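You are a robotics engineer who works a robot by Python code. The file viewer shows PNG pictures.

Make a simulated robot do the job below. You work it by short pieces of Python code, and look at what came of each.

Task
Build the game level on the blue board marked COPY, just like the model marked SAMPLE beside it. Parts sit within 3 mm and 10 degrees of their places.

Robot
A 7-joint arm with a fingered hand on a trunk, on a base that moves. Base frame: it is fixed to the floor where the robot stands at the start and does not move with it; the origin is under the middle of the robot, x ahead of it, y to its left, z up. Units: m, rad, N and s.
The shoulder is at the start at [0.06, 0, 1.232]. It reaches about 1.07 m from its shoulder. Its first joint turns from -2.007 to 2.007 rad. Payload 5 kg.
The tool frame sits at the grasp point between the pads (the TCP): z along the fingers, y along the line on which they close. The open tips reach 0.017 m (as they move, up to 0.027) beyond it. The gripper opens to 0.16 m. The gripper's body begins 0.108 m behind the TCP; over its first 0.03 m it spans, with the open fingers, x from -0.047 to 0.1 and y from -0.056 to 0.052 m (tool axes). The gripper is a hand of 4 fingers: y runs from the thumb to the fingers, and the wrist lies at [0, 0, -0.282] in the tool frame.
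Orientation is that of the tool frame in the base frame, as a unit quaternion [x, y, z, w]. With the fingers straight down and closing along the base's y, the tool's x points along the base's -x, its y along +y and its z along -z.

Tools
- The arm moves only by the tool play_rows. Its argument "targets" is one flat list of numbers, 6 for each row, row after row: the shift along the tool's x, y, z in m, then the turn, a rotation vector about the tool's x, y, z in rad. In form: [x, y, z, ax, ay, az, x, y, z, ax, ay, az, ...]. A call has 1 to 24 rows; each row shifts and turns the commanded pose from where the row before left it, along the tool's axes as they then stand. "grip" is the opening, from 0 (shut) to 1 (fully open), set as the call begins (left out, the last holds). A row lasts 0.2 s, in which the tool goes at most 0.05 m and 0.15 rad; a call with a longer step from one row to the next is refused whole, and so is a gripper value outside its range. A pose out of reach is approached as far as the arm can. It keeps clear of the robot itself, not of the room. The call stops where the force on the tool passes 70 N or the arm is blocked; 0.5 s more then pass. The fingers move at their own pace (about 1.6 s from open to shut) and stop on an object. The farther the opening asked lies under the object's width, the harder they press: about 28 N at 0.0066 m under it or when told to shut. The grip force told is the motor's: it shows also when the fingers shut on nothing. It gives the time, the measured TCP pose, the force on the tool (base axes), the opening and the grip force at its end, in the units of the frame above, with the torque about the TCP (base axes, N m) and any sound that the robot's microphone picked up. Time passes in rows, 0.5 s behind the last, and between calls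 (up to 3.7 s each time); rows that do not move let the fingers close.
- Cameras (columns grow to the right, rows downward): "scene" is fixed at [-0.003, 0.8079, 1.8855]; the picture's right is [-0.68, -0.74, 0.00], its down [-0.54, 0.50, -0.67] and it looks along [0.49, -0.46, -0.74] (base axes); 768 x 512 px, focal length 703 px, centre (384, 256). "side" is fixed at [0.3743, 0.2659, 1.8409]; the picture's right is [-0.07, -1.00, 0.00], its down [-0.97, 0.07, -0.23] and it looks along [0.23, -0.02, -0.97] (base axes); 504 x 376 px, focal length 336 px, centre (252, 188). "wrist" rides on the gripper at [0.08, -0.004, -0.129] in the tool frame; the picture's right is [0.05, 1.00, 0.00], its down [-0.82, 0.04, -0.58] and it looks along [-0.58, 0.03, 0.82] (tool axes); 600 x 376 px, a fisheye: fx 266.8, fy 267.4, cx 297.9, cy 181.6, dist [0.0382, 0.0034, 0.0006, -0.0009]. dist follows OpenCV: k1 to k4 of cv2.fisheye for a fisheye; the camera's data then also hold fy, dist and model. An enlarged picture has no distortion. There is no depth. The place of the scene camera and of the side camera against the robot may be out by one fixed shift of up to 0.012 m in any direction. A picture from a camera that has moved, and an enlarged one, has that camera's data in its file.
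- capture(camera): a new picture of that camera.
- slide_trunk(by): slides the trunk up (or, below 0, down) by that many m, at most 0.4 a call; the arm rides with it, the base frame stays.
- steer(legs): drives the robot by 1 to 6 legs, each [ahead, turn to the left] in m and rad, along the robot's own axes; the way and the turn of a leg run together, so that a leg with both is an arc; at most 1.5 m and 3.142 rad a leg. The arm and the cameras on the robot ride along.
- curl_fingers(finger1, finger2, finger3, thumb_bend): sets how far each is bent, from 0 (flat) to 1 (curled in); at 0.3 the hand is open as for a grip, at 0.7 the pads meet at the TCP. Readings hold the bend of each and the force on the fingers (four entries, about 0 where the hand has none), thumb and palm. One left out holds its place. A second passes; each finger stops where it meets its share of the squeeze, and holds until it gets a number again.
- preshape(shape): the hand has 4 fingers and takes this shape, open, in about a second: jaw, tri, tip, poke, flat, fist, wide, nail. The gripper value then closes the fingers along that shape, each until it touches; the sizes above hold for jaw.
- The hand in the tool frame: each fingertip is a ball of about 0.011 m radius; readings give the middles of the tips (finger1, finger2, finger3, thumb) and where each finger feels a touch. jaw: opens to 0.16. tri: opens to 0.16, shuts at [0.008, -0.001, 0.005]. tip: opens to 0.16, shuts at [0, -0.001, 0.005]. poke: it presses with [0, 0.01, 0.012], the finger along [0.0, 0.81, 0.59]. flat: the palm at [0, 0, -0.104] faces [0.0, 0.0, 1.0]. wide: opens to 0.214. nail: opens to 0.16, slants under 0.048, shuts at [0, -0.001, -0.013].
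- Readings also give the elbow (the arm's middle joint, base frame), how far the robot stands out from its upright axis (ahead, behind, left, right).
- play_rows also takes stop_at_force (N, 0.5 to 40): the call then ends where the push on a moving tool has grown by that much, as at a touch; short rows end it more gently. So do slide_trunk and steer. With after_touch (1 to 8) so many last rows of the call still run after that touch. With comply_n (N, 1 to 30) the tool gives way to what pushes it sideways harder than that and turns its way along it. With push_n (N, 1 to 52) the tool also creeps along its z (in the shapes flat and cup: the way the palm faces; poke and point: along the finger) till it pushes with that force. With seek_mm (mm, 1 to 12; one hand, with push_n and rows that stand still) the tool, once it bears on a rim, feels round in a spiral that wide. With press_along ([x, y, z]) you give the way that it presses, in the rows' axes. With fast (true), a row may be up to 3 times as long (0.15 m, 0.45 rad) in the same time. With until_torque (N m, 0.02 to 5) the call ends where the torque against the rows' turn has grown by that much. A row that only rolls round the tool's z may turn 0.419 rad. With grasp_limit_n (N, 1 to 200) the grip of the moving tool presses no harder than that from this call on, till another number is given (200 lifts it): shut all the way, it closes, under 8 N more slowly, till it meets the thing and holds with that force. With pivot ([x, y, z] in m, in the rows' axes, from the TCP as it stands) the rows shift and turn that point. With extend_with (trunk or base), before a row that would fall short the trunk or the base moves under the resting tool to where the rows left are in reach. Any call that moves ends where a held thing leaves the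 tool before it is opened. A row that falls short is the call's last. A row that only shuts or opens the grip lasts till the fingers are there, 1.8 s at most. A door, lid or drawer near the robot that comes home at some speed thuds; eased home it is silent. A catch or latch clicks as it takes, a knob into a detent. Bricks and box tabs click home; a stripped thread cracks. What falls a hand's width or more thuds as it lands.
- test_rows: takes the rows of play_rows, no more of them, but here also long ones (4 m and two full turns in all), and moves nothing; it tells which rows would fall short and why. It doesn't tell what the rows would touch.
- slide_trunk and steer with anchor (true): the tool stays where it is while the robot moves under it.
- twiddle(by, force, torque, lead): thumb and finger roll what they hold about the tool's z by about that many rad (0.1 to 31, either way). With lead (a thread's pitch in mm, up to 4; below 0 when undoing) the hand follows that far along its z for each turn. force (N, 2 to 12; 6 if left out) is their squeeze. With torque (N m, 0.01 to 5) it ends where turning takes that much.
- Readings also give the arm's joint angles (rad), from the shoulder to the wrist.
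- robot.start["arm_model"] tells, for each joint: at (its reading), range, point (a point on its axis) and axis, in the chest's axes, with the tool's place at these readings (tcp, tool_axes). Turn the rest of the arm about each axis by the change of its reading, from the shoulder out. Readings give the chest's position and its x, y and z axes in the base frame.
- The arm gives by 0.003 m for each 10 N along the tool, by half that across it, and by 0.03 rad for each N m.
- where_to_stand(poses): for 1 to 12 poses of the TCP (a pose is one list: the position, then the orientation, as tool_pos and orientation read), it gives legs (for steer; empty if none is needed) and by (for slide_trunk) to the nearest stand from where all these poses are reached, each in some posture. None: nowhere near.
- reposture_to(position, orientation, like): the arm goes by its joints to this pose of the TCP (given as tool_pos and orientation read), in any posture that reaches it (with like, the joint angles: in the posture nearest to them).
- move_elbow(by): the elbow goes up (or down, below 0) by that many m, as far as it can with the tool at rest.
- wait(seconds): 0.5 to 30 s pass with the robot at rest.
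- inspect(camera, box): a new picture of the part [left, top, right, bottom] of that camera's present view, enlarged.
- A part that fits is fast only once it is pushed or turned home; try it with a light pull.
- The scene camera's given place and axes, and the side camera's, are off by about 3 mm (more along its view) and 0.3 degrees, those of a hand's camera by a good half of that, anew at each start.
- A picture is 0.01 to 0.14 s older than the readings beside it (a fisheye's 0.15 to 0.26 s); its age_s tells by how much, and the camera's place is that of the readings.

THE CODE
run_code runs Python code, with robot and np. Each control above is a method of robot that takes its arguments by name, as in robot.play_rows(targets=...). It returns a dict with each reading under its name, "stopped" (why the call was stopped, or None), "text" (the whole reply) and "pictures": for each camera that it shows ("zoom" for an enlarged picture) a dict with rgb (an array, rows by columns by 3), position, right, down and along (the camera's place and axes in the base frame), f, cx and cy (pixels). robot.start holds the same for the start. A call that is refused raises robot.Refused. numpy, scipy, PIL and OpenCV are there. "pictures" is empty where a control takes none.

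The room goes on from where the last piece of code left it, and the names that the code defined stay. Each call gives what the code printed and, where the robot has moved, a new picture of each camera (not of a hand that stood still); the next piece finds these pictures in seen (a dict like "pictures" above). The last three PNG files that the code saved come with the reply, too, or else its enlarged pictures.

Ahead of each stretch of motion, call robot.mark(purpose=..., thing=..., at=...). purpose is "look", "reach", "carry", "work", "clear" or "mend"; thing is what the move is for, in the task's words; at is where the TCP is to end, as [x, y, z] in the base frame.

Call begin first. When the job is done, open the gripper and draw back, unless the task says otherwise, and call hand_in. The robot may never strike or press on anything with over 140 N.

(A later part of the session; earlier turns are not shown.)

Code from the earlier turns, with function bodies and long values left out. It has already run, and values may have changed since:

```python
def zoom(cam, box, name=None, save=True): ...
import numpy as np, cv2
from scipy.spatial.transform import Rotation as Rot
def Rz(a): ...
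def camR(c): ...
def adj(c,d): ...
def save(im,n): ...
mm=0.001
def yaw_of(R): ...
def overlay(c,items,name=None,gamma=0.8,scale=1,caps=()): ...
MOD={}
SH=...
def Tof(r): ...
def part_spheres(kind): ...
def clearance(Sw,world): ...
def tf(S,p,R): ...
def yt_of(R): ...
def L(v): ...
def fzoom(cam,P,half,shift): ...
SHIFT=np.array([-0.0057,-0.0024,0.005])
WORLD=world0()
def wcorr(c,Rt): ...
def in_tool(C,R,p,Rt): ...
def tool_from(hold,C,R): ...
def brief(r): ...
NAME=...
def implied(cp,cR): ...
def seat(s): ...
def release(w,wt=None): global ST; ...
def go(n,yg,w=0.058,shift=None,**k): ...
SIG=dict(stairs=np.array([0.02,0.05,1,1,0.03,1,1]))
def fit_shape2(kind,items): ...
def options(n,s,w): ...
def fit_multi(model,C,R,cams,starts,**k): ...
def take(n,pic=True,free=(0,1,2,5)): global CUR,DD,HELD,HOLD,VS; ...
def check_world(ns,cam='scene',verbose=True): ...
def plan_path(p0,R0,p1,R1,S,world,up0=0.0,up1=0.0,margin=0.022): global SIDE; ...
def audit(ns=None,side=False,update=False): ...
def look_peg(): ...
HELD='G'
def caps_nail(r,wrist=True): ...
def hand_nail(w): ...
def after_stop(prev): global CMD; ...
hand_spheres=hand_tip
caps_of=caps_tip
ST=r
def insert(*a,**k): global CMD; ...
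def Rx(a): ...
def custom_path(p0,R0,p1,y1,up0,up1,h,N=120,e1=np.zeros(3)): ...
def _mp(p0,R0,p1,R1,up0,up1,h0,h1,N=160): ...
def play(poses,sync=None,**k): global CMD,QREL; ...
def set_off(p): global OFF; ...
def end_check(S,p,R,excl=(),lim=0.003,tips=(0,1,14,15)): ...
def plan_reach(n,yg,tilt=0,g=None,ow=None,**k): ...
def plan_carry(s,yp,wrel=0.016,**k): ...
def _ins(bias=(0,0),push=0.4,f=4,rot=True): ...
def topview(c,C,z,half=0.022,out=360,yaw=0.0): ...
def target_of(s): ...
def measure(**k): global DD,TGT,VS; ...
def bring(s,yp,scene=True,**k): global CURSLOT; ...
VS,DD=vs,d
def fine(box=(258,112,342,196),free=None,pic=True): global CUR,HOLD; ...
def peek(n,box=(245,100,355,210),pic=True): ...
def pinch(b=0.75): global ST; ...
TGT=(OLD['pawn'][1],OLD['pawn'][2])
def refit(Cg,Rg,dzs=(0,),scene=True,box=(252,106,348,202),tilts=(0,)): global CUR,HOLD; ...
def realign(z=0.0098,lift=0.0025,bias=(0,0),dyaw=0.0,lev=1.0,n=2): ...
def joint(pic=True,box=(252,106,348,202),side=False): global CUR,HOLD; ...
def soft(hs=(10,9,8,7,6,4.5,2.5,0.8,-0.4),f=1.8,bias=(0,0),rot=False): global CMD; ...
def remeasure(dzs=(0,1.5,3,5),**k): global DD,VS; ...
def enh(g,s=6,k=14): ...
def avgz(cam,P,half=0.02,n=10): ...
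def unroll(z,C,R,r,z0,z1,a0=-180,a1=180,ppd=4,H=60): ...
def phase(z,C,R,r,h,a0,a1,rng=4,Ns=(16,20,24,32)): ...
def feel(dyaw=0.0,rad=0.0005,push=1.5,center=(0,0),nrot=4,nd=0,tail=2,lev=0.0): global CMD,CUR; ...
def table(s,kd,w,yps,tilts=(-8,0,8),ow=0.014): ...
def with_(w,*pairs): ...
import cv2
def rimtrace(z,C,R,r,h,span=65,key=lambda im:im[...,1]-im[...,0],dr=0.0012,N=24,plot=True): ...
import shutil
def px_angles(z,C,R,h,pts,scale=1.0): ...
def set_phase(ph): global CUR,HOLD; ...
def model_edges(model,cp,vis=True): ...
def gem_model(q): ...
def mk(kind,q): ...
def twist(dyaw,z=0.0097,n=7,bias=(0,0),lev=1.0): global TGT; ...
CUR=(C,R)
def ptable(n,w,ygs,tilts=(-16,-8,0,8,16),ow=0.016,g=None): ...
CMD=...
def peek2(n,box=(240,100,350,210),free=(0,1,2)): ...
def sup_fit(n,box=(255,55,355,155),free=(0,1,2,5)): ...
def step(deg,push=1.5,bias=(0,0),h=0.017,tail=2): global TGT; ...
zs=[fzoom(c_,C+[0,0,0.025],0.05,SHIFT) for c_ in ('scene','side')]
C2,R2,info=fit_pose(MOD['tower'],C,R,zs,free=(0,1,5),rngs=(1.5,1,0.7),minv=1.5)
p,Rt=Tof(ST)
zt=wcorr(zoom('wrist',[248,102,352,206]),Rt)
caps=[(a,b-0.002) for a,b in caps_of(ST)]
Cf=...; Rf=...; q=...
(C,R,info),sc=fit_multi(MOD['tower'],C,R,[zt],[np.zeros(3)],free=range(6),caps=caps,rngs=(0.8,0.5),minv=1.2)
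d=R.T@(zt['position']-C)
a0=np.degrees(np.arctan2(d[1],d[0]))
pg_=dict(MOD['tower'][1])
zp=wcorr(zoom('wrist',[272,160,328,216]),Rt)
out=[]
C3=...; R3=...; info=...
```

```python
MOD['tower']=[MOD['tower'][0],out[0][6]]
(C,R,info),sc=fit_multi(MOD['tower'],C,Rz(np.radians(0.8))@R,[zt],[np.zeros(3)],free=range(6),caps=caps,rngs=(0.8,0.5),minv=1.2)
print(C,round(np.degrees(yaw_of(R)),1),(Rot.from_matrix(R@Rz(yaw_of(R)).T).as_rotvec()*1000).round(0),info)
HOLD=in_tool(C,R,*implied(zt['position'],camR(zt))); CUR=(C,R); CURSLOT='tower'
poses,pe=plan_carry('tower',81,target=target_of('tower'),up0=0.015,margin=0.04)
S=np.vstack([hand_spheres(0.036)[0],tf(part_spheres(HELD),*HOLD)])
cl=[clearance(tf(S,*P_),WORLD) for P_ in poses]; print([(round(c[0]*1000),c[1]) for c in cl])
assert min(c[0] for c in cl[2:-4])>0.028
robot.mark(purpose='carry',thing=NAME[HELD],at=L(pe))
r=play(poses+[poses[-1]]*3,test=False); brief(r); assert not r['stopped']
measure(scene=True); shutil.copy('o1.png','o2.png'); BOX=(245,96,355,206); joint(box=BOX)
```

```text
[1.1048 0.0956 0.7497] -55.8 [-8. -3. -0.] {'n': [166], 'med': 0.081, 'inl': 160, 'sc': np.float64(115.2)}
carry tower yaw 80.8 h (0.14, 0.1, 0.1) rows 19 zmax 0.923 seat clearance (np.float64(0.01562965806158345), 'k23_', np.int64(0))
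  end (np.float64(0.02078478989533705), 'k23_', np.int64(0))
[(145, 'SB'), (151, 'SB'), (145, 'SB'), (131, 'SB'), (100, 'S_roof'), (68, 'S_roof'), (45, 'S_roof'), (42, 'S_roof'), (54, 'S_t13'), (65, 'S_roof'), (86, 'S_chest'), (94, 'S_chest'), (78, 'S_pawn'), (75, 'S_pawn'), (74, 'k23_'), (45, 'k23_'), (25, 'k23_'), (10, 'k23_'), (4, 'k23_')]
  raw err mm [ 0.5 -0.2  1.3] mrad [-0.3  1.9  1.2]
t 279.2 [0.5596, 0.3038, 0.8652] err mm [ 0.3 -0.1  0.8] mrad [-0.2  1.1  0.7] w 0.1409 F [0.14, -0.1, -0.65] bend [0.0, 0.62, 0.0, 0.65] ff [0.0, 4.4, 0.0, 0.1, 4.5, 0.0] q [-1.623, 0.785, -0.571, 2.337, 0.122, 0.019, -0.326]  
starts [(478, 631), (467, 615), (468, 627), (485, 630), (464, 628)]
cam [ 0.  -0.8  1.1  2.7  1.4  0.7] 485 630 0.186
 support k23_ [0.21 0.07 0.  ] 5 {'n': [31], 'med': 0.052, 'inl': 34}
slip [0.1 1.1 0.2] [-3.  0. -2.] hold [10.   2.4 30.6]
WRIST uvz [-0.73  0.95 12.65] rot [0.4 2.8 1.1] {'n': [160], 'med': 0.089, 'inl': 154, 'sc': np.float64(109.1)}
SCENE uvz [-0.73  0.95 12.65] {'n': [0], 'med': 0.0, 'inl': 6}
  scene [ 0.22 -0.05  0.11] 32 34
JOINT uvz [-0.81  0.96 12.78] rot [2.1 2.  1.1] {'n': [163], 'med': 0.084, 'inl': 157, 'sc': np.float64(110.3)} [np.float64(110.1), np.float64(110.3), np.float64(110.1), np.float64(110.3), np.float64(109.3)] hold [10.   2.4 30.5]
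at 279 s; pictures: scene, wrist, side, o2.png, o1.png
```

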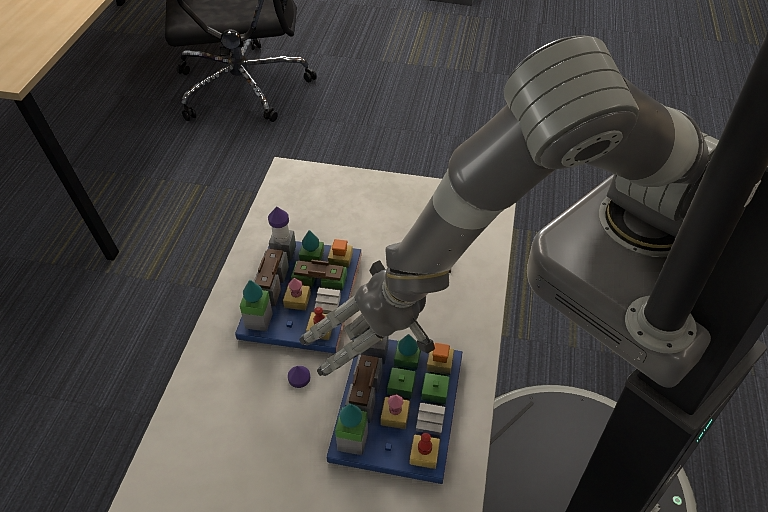

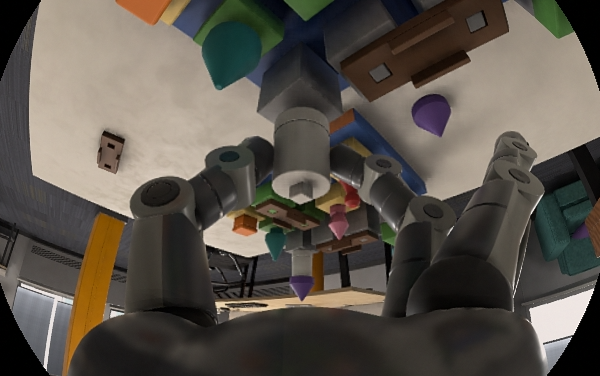

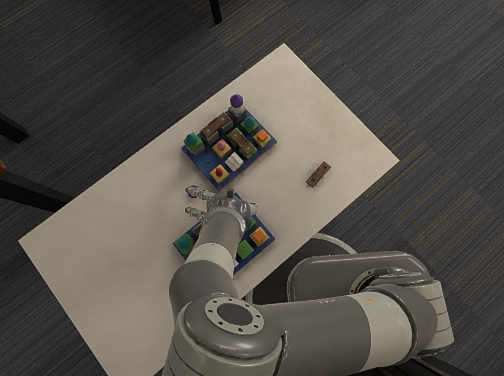

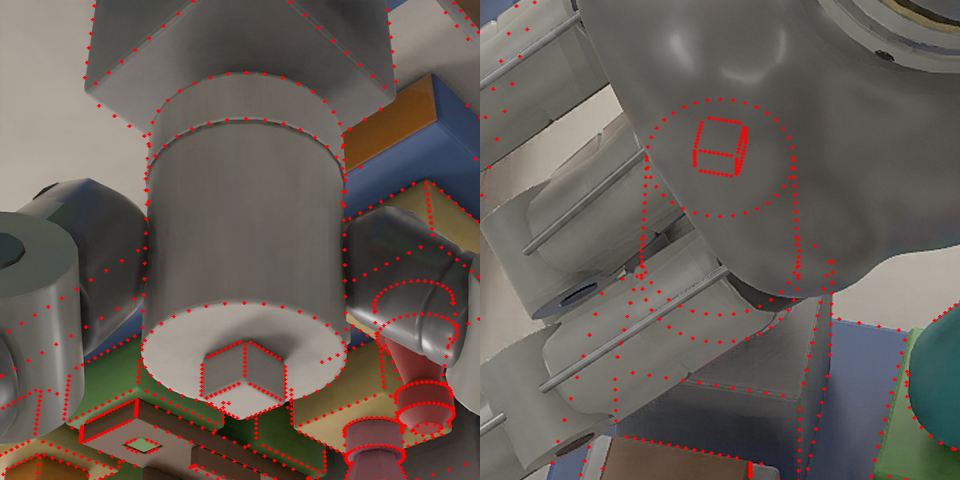

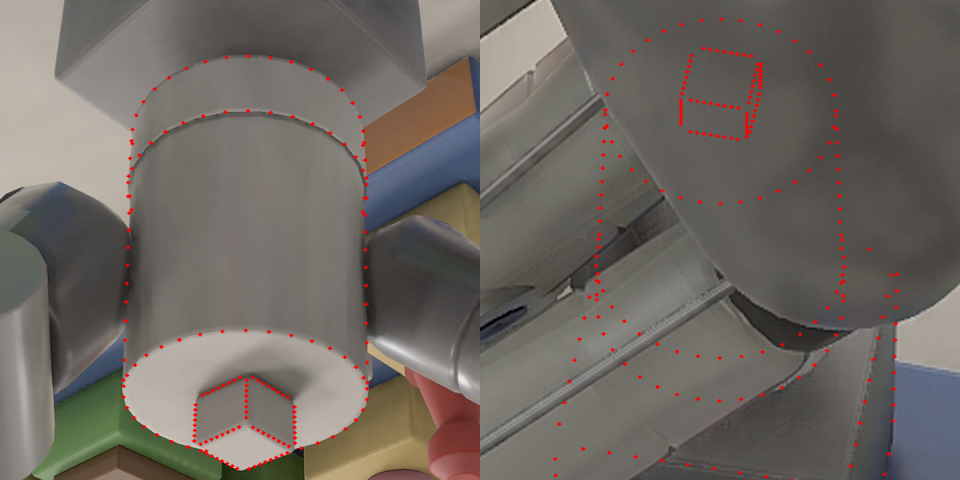

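```python
robot.mark(purpose='carry',thing=NAME[HELD],at=L(tool_from(HOLD,*TGT)[0]))
r=soft(hs=(11,10,9.2,8.4,7.7,7.0,6.2,5,3.5,2,0.6,-0.4),f=1.8,bias=(0.35,0.2))
measure(scene=False); shutil.copy('o1.png','o2.png'); refit(*CUR,dzs=(0,1.5,3),scene=False,box=BOX,tilts=(0,0.04,-0.04))
```

```text
t 282.2 [0.56, 0.3021, 0.852] err mm [ 0.6 -0.5  0.7] mrad [-0.2  1.1  0.7] w 0.1409 F [0.13, -0.29, -0.4] bend [0.0, 0.62, 0.0, 0.65] ff [0.0, 4.5, 0.1, 0.0, 4.6, 0.0] q [-1.604, 0.819, -0.548, 2.328, 0.136, -0.014, -0.312]  
went down 13.2 of 12.8 [-0.0003, 0.0278, 0.0055] [0.0001, -0.025, 0.0053]
starts [(485, 694), (476, 649), (483, 692), (486, 692), (446, 644)]
cam [-0.7  0.6  1.   1.   1.2  0.7] 486 692 0.179
 support k23_ [0.36 0.01 0.  ] -10 {'n': [43], 'med': 0.074, 'inl': 46}
slip [-0.6  0.   0.5] [ -8. -15. -10.] hold [ 9.4  2.5 31. ]
WRIST uvz [0.76 0.98 0.24] rot [15.2 -7.2 18.8] {'n': [162], 'med': 0.081, 'inl': 148, 'sc': np.float64(107.8)}
REFIT uvz [0.63 0.93 0.39] rot [15.9 -7.2 11.8] {'n': [165], 'med': 0.08, 'inl': 153, 'sc': np.float64(111.9)} hold [ 9.4  2.5 30.8]
at 282 s; pictures: scene, wrist, side, o2.png, o1.png
```

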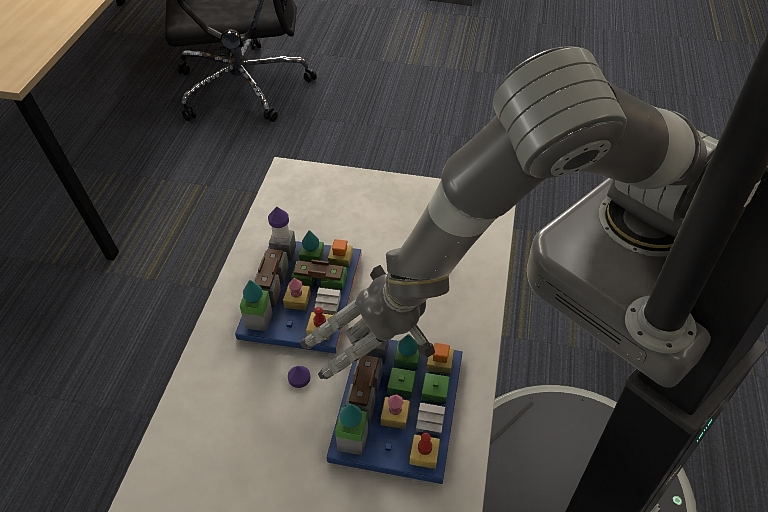

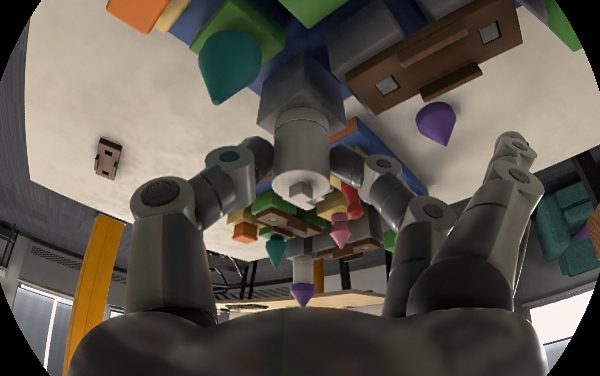

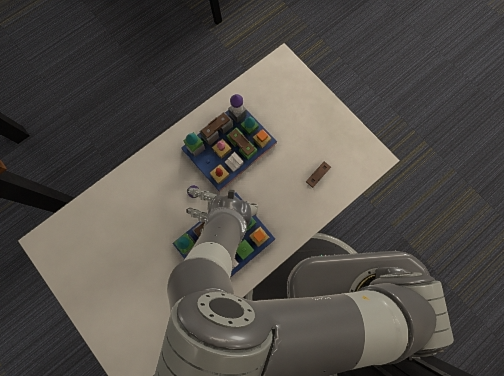

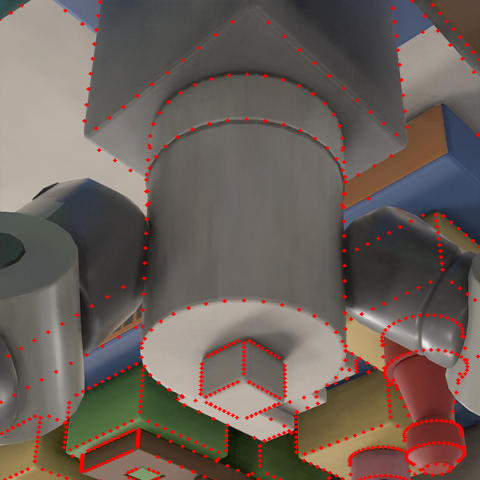

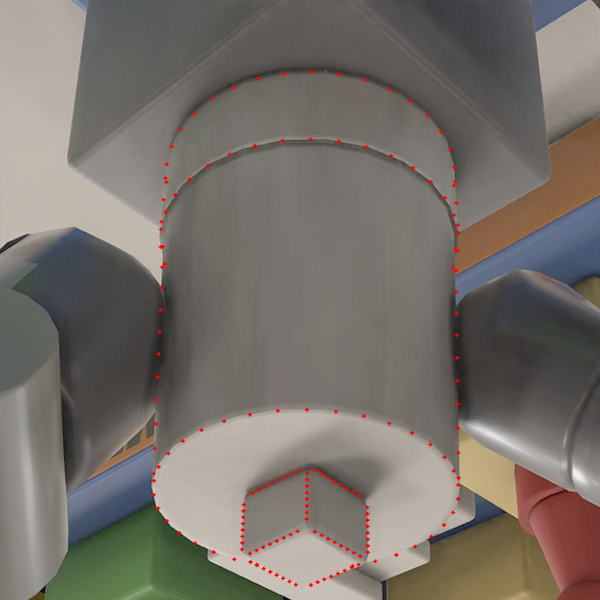

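```python
seat('tower'); q=SH['roof']; print(q)
Rb=WORLD['SB'][2]
for n,Rr in (('S_roof',Rb),('roof',np.eye(3))):
    C=WORLD[n][1]; cams=[fzoom('scene',C+[0,0,0.015],0.035,SHIFT)]
    if n=='S_roof': cams+=[fzoom('side',C+[0,0,0.015],0.035,SHIFT),adj(wcorr(zoom('wrist',[276,262,326,312]),Tof(ST)[1]),DD)]
    else: cams+=[adj(wcorr(zoom('wrist',[400,88,470,158]),Tof(ST)[1]),DD)]
    ims=[]
    for c in cams:
        (C2,R2,info),sc=fit_multi(MOD['roof'],C,Rr,[c],[np.array([a,b,0])*mm for a in(0,2,-2) for b in(0,2,-2)],free=(0,1),rngs=(2,1,0.6),minv=1.2)
        d=R2.T@(c['position']-C2); a0=np.degrees(np.arctan2(d[1],d[0]))
        print(n,((C2-C)*1000).round(1),info['inl'],[phase(c,C2,R2,q[0]*mm,h,a0-65,a0+65,rng=3,Ns=(20,24,28,32)) for h in (0,q[1]*mm)]); ims.append(overlay(c,[(MOD['roof'],C2,R2)],gamma=0.7))
    save(np.hstack([cv2.resize(i_,(500,500)) for i_ in ims]),'o1.png' if n=='roof' else 'o2.png')
ptable('roof',WORLD,[45,60,75,90],tilts=(-8,0,8),ow=0.020)
table('roof','roof',WORLD,[-15,0,15,30,45,60,75,90],(0,),ow=0.016)
```

```text
[np.float64(20.71559603075348), np.float64(12.205631990579597), np.float64(40.442593878314646)]
S_roof [ 0.  -0.1  0. ] 72 [[(20, 0.022, 3.7), (24, 0.056, 0.2), (28, 0.017, 8.4), (32, 0.008, 4.9)], [(20, 0.019, 5.3), (24, 0.058, 0.2), (28, 0.017, 9.2), (32, 0.009, 6.9)]]
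S_roof [0.1 0.  0. ] 63 [[(20, 0.004, 17.2), (24, 0.03, 14.8), (28, 0.009, 0.1), (32, 0.003, 7.9)], [(20, 0.01, 0.3), (24, 0.03, 14.5), (28, 0.008, 4.7), (32, 0.008, 9.1)]]
S_roof [ 2.2 -0.1  0. ] 42 [[(20, 0.021, 16.3), (24, 0.037, 1.8), (28, 0.062, 0.3), (32, 0.018, 1.9)], [(20, 0.021, 15.8), (24, 0.078, 14.3), (28, 0.012, 5.4), (32, 0.01, 2.5)]]
roof [0.2 0.2 0. ] 71 [[(20, 0.016, 12.0), (24, 0.062, 11.6), (28, 0.022, 12.7), (32, 0.008, 4.5)], [(20, 0.02, 11.0), (24, 0.062, 11.9), (28, 0.016, 12.5), (32, 0.005, 2.9)]]
roof [-0.1 -0.9  0. ] 57 [[(20, 0.019, 16.8), (24, 0.062, 11.6), (28, 0.014, 8.0), (32, 0.004, 0.6)], [(20, 0.018, 16.7), (24, 0.067, 11.6), (28, 0.018, 7.5), (32, 0.004, 3.3)]]
  45.0 [' 22.7 k22_  #22 0.597', ' 23.9 k22_  #22 0.590', ' 25.2 k22_  #22 0.588'] q -2
  60.0 [' 26.1 k22_  #22 0.587', ' 29.3 k22_  #22 0.590', ' 30.8 SB    #19 0.598'] q 13
  75.0 [' 23.7 SB    #17 0.577', ' 21.9 SB    #17 0.590', ' 19.9 SB    #17 0.608'] q 27
  90.0 [' 14.1 SB    #17 0.569', ' 12.7 SB    #17 0.590', ' 11.2 SB    #17 0.616'] q 42
 -15.0 [' 18.0 tower_ 0.424'] q -62
   0.0 [' 18.0 tower_ 0.424'] q -47
  15.0 [' 18.0 tower_ 0.424'] q -32
  30.0 [' 18.1 tower_ 0.424'] q -17
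  45.0 [' 18.3 tower_ 0.424'] q -2
  60.0 [' 18.5 tower_ 0.424'] q 13
  75.0 [' 18.7 tower_ 0.424'] q 28
  90.0 [' 19.0 tower_ 0.424'] q 43
at 282 s; pictures: o2.png, o1.png
```

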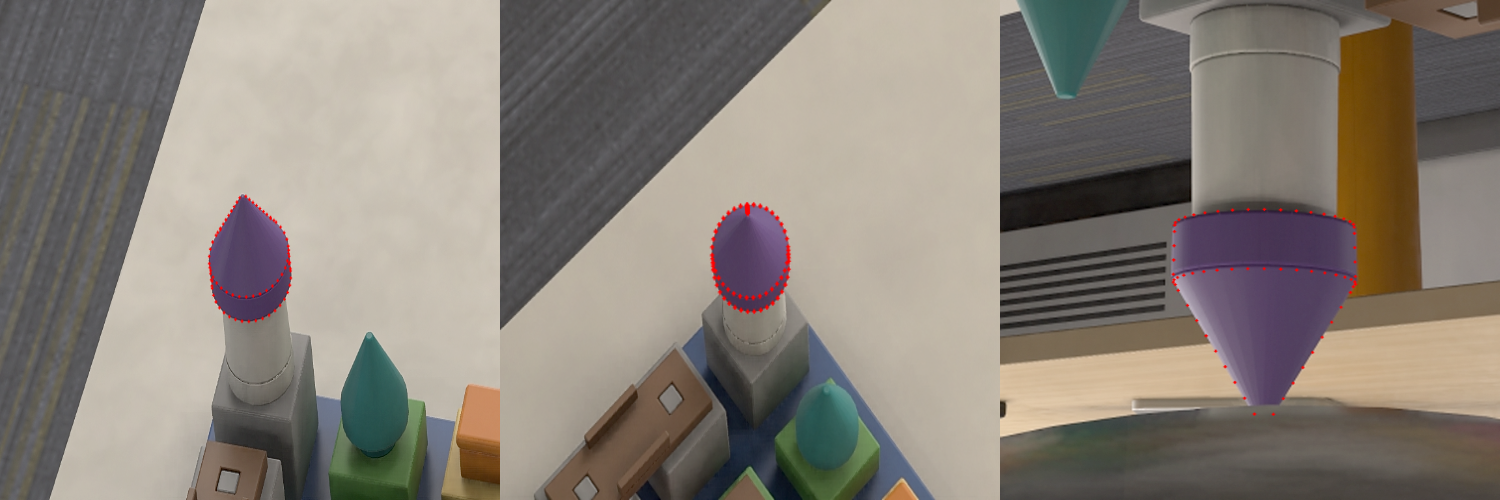

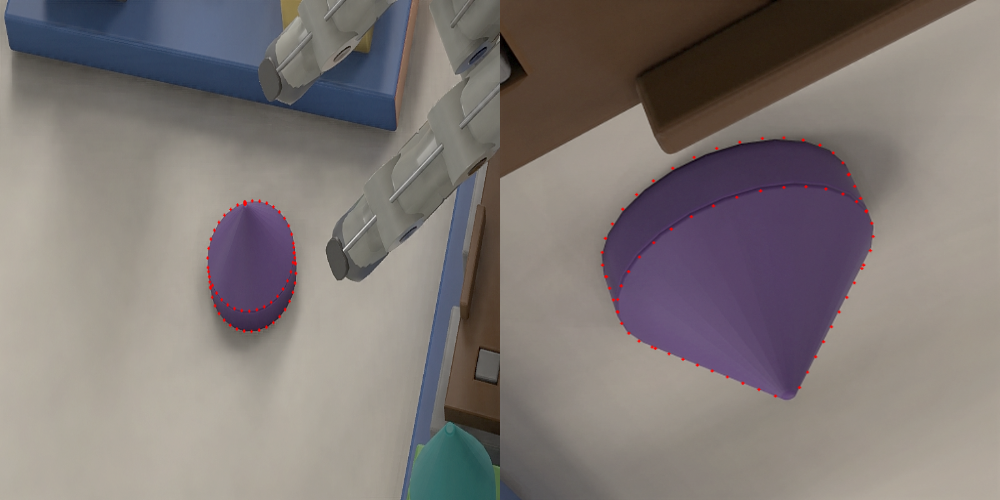

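```python
WORLD['roof']=(MOD['roof'],WORLD['roof'][1]+[0.0001,-0.0002,0],Rz(np.radians(11.6)))
poses,pg=go('roof',np.radians(64.1),w=0.058,tilt=0,g=(0.042,0.015),up0=0.035,up1=0.03,margin=0.025)
S=hand_spheres(0.058)[0]; cl=[clearance(tf(S,*P_),{a:b for a,b in WORLD.items() if a!='roof'}) for P_ in poses]; print([(round(c[0]*1000),c[1]) for c in cl])
assert min(c[0] for c in cl[2:])>0.017
release(0.058)
robot.mark(purpose='reach',thing=NAME['roof'],at=L(pg))
r=play(poses+[poses[-1]],test=False); brief(r); print(r.get('touch'))
q,C,R=peek2('roof',box=(240,92,355,207))
_=audit(['tower_','k23_'])
```

```text
reach roof h (0.07, 0.02, -0.05) rows 10 zmax 0.906 end clearance (np.float64(0.030893347318729183), 'SB')
[(9, 'tower_'), (11, 'tower_'), (31, 'tower_'), (30, 'tower_'), (33, 'tower_'), (27, 'S_pawn'), (31, 'S_y00'), (39, 'k22_'), (32, 'k22_'), (30, 'SB')]
open [0.0003, 0.0405, 0.0055] [-0.0004, -0.041, 0.0034] [0.0, 0.1, 0.0, 0.0, 0.0, 0.0]
  raw err mm [ 0.  -1.2  2.4] mrad [-0.9 -3.9 -2. ]
t 286.1 [0.6276, 0.4372, 0.773] err mm [ 0.  -0.7  1.4] mrad [-0.5 -2.3 -1.2] w 0.1578 F [-0.4, -1.2, 0.3] bend [0.0, 0.55, 0.0, 0.55] ff [0.0, 0.1, 0.0, 0.1, 0.0, 0.0] q [-1.096, 1.066, -0.255, 1.653, 0.344, 0.56, -0.728]  
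None
seen [ 0.5 -1.2 -0.9] {'n': [78], 'med': 0.089, 'inl': 78, 'sc': np.float64(52.9)} grasp point in tool [-0.4 -0.4  8.3] [[0.03, 0.1257, -0.0172], [0.0003, 0.0405, 0.0055], [-0.03, 0.1269, -0.017], [0.0, -0.0428, 0.004]]
tower_ stored [0.7 0.9 0. ] seen [ 0.2 -0.1  0. ] yaw -1.9 {'n': [177], 'med': 0.151, 'inl': 146}
k23_ stored [0.1 0.  0. ] seen [-0.2 -0.2  0. ] yaw 1.4 {'n': [65], 'med': 0.094, 'inl': 62}
at 286 s; pictures: scene, wrist, side, o1.png
```

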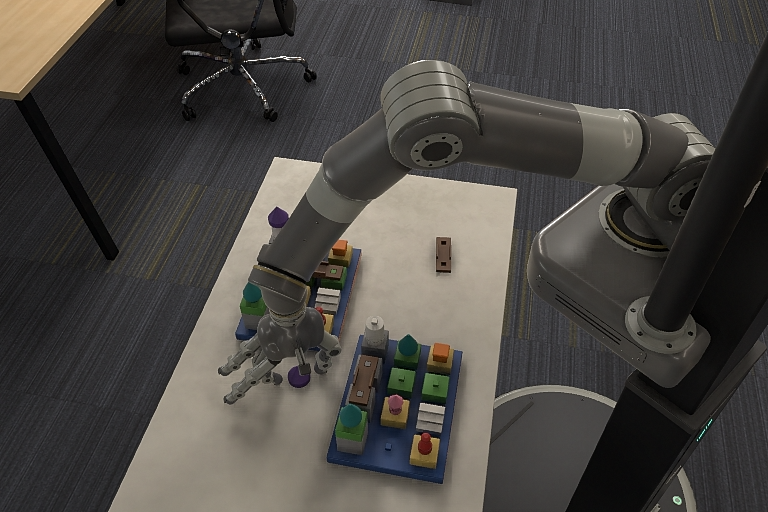

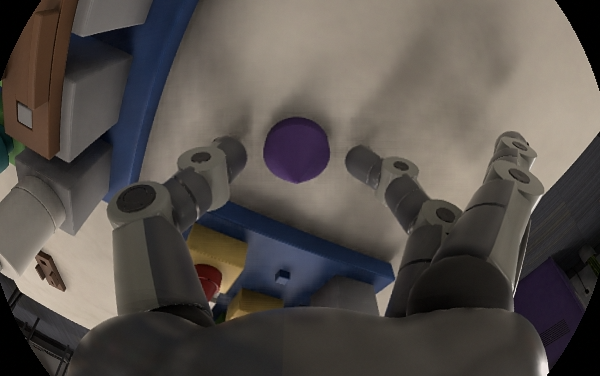

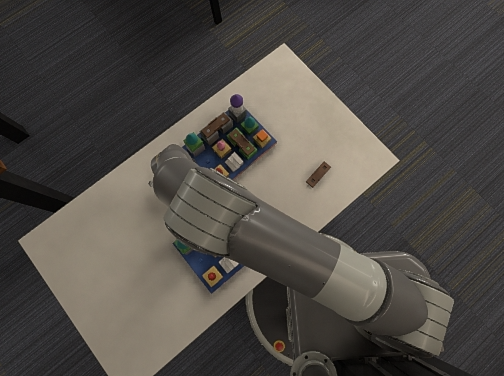

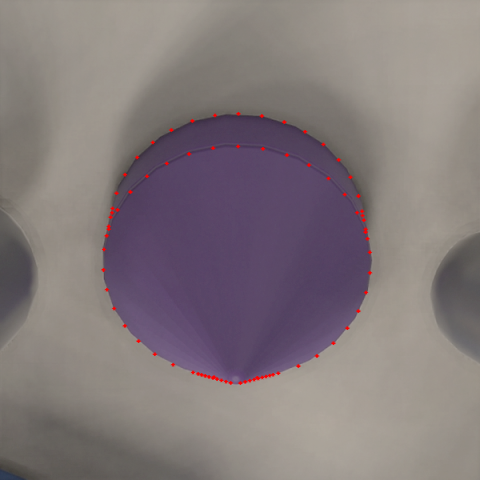

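```python
p1=CMD[0]+[0,0,-0.0040]
robot.mark(purpose='reach',thing=NAME['roof'],at=L(p1))
r=play([(CMD[0]+[0,0,-0.0026],CMD[1]),(p1,CMD[1])],test=False,stop_at_force=2.5); brief(r); print(r.get('touch'))
assert not r['stopped'] and max(r['finger forces'])<1
r=pinch(); WORLD['roof']=(MOD['roof'],C,R)
info=take('roof'); shutil.copy('o1.png','o2.png')
zr=wcorr(zoom('wrist',[252,106,348,202]),Tof(ST)[1]); C,R=CUR
d=R.T@(zr['position']-C); a0=np.degrees(np.arctan2(d[1],d[0])); q=SH['roof']
print([phase(zr,C,R,q[0]*mm,h,a0-55,a0+55,rng=5,Ns=(24,)) for h in (0,q[1]*mm)],np.degrees(yaw_of(R)),np.degrees(yt_of(Tof(ST)[1])[0]))
save(overlay(zr,[(MOD['roof'],C,R)],gamma=0.6,scale=1.3),'o1.png')
```

```text
STOPPED stopped in row 2: the force on the tool changed by as much as was asked; the commanded pose now lies on the row's line, as far along as the tool got
t 287.3 [0.6273, 0.4388, 0.7681] err mm [0. 0. 0.] mrad [0. 0. 0.] w 0.1577 F [0.1, 0.9, 0.5] bend [0.0, 0.55, 0.0, 0.55] ff [0.0, 0.4, 0.0, 0.1, 0.6, 0.0] q [-1.094, 1.073, -0.251, 1.648, 0.346, 0.555, -0.728] stopped in row 2: the force on the tool changed by as much as was asked; the commanded pose now lies on the row's line, as far along as the tool got 
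[None, [0.0046, 0.0401, 0.0197], None, [0.0052, -0.0474, 0.0177]]
Traceback (most recent call last):
  File "code168", line 4, in <module>
    assert not r['stopped'] and max(r['finger forces'])<1
           ^^^^^^^^^^^^^^^^^^^^^^^^^^^^^^^^^^^^^^^^^^^^^^
AssertionError
at 287 s; pictures: scene, wrist, side
```

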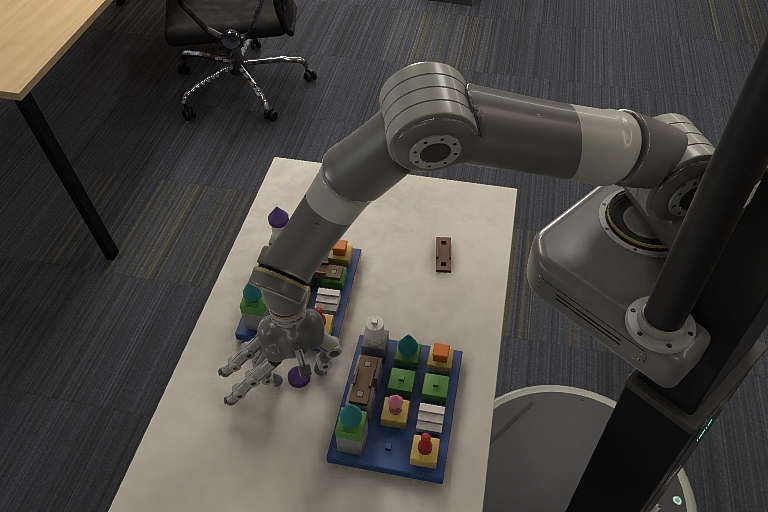

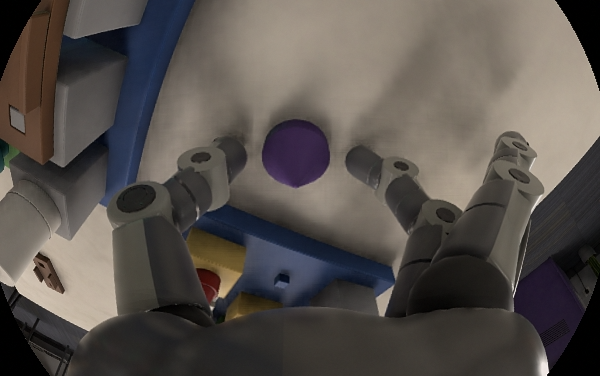

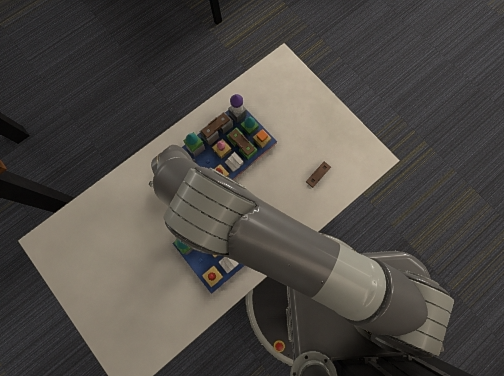

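```python
r=play([(CMD[0]+[0,0,0.001],CMD[1])],test=False); brief(r); print(r.get('touch'))
r=pinch(); WORLD['roof']=(MOD['roof'],C,R)
info=take('roof'); shutil.copy('o1.png','o2.png')
zr=wcorr(zoom('wrist',[252,106,348,202]),Tof(ST)[1]); C,R=CUR
d=R.T@(zr['position']-C); a0=np.degrees(np.arctan2(d[1],d[0])); q=SH['roof']
print([phase(zr,C,R,q[0]*mm,h,a0-55,a0+55,rng=5,Ns=(24,)) for h in (0,q[1]*mm)],np.degrees(yaw_of(R)),np.degrees(yt_of(Tof(ST)[1])[0]))
save(overlay(zr,[(MOD['roof'],C,R)],gamma=0.6,scale=1.3),'o1.png')
```

```text
STOPPED stopped in row 1: the held thing left the tool; the commanded pose is now the measured one
t 288.2 [0.6272, 0.4389, 0.7681] err mm [0. 0. 0.] mrad [0. 0. 0.] w 0.1582 F [0.4, -0.5, 0.4] bend [0.0, 0.55, 0.0, 0.55] ff [0.0, 0.0, 0.0, 0.0, 0.5, 0.0] q [-1.093, 1.073, -0.251, 1.649, 0.347, 0.553, -0.728] stopped in row 1: the held thing left the tool; the commanded pose is now the measured one 
[None, None, None, [0.006, -0.0488, 0.0174]]
t 289.4 [0.6283, 0.4389, 0.77] err mm [1.1 0.  1.9] mrad [-3.9  0.9 -0. ] w 0.1484 F [-0.17, -0.66, 1.8] bend [0.0, 0.62, 0.0, 0.61] ff [0.0, 1.5, 0.1, 0.0, 4.4, 0.0] q [-1.096, 1.073, -0.255, 1.646, 0.342, 0.562, -0.726]  
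[-0.0006, 0.0272, 0.0056] [0.0003, -0.0331, 0.0047] [None, [0.0002, 0.0203, 0.0092], None, [0.0024, -0.0322, 0.0159]]
moved [ 0.   0.1 -1.5] [0. 0. 0.] {'n': [64], 'med': 0.08, 'inl': 62, 'sc': np.float64(45.9)} hold [-0.4 -0.9 19.9]
[[(24, 0.07, 0.2)], [(24, 0.035, 15.0)]] 11.6 63.98485974229593
at 289 s; pictures: scene, wrist, side, o2.png, o1.png
```

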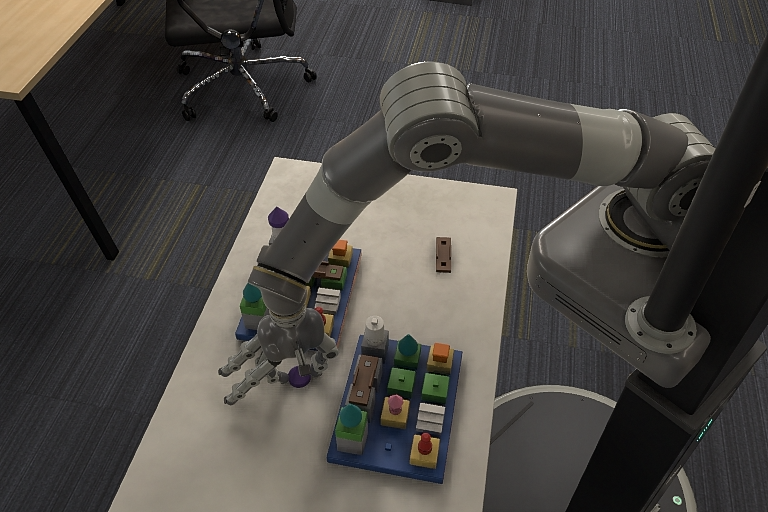

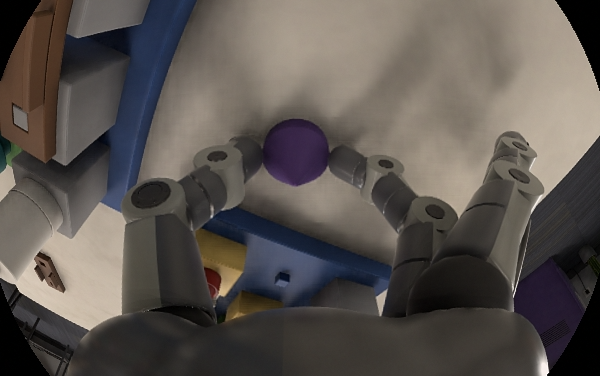

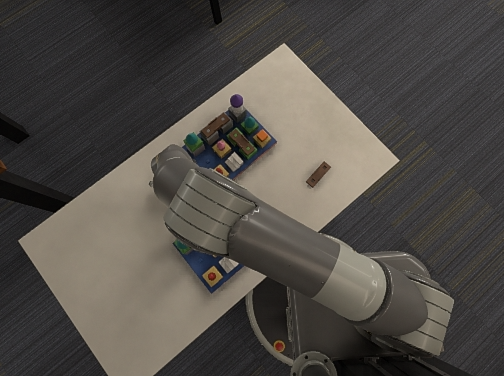

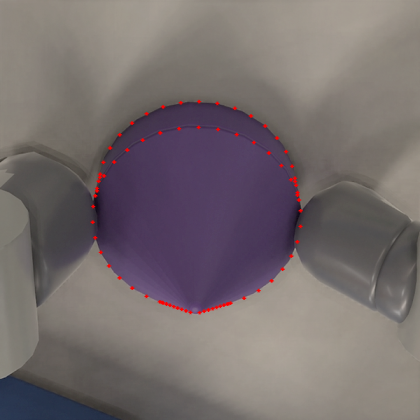

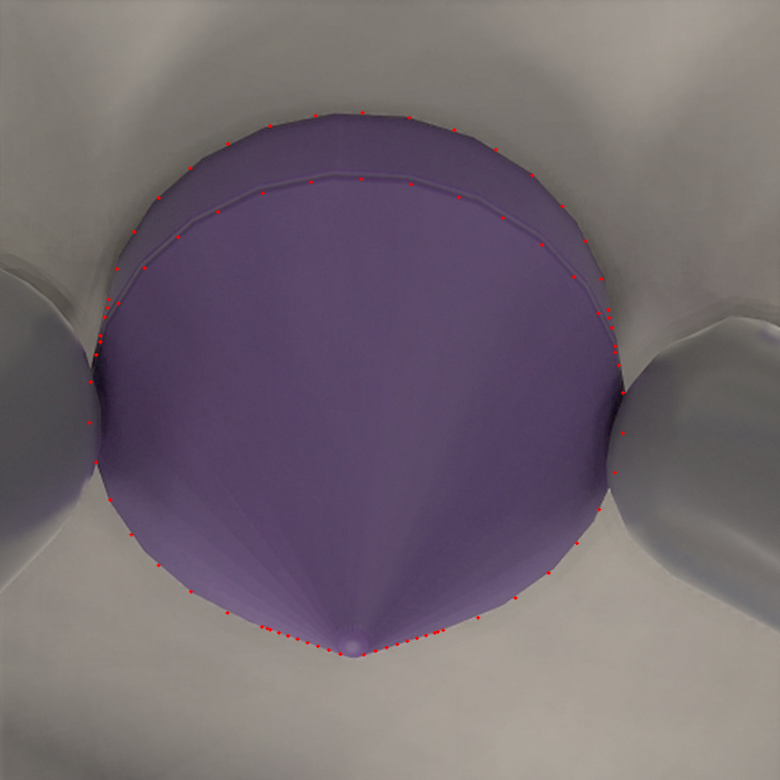

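```python
robot.mark(purpose='mend',thing=NAME['roof'],at=L(CMD[0]+[0,0,0.002]))
r=play([(CMD[0]+[0,0,0.0014],CMD[1])]*2,test=False); brief(r); print(r['fingertips'],r.get('touch'))
```

```text
t 289.9 [0.6283, 0.4391, 0.7702] err mm [1.1 0.2 0.7] mrad [-1.9  0.5 -0. ] w 0.1485 F [1.2, 0.4, 0.8] bend [0.0, 0.62, 0.0, 0.61] ff [0.0, 2.2, 0.1, 0.0, 2.8, 0.0] q [-1.096, 1.072, -0.253, 1.648, 0.344, 0.559, -0.726]  
[[0.03, 0.1257, -0.0172], [0.0002, 0.0269, 0.0048], [-0.03, 0.1269, -0.017], [0.0003, -0.0331, 0.0047]] [None, [0.0008, 0.0186, 0.0093], None, [0.0012, -0.0265, 0.0115]]
at 290 s; pictures: scene, wrist, side
```

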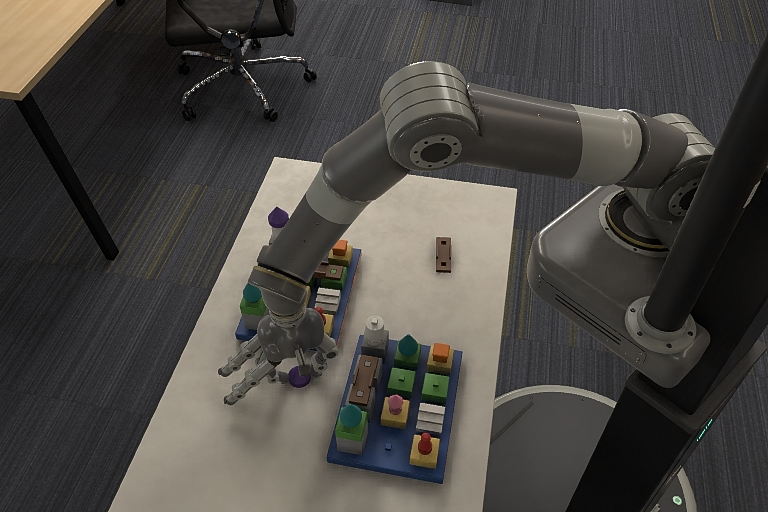

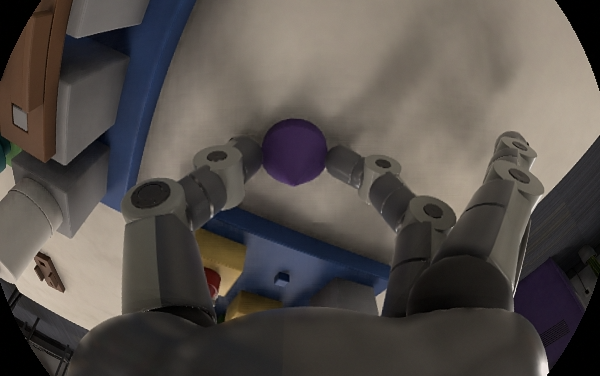

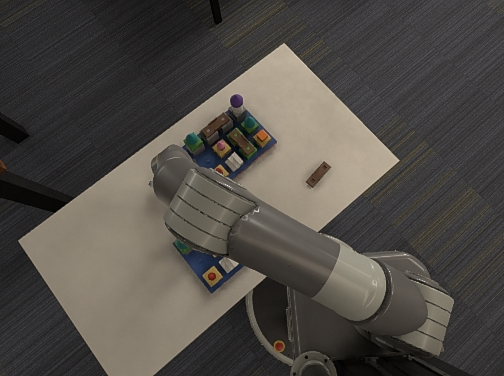

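```python
def inhand(box=(252,106,348,202),free=range(5)):
    global HOLD,CUR
    p,Rt=Tof(ST); z=wcorr(zoom('wrist',list(box)),Rt); pi,Ri=implied(z['position'],camR(z)); caps=[(a,b-0.002) for a,b in caps_of(ST)]
    (C,R,info),sc=fit_multi(MOD[HELD],pi+Ri@HOLD[0],Ri@HOLD[1],[z],[Ri[:,1]*a*mm+Ri[:,2]*b*mm for a in(0,1.5,3,-1.5) for b in(0,1.5)],free=free,caps=caps,rngs=(2,1,0.6,0.4),minv=1.2)
    H=in_tool(C,R,pi,Ri); print('slip',((H[0]-HOLD[0])*1000).round(1),(Rot.from_matrix(H[1]@HOLD[1].T).as_rotvec()*1000).round(0),'hold',(H[0]*1000).round(1),info); HOLD=H; CUR=(C,R)
    save(overlay(z,[(MOD[HELD],C,R)],gamma=0.6,scale=1.0),'o1.png'); return z
_=inhand()
robot.mark(purpose='carry',thing=NAME['roof'],at=L(CMD[0]+[0,0,0.01]))
p0=CMD[0]; r=play([(p0+[0,0,h*mm],CMD[1]) for h in (2,6,10,10,10)],test=False); brief(r); print(r['fingertips'],r.get('touch'))
_=inhand()
```

```text
slip [ 0.1 -0.9  0.1] [-2.  3.  0.] hold [-0.3 -1.8 20. ] {'n': [70], 'med': 0.059, 'inl': 70, 'sc': np.float64(52.3)}
STOPPED stopped in row 4: the held thing left the tool; the commanded pose is now the measured one
t 291.1 [0.6262, 0.4386, 0.7772] err mm [0. 0. 0.] mrad [0. 0. 0.] w 0.1457 F [-0.4, 0.0, 0.0] bend [0.0, 0.64, 0.0, 0.63] ff [0.0, 0.1, 0.1, 0.1, 0.1, 0.0] q [-1.098, 1.052, -0.257, 1.66, 0.337, 0.565, -0.724] stopped in row 4: the held thing left the tool; the commanded pose is now the measured one 
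[[0.03, 0.1257, -0.0172], [-0.0006, 0.0239, 0.004], [-0.03, 0.1269, -0.017], [-0.0005, -0.0301, 0.0053]] None
slip [-0.7 -0.2  8. ] [-13.  -4.   0.] hold [-1. -2. 28.] {'n': [70], 'med': 0.076, 'inl': 68, 'sc': np.float64(49.5)}
at 291 s; pictures: scene, wrist, side, o1.png
```

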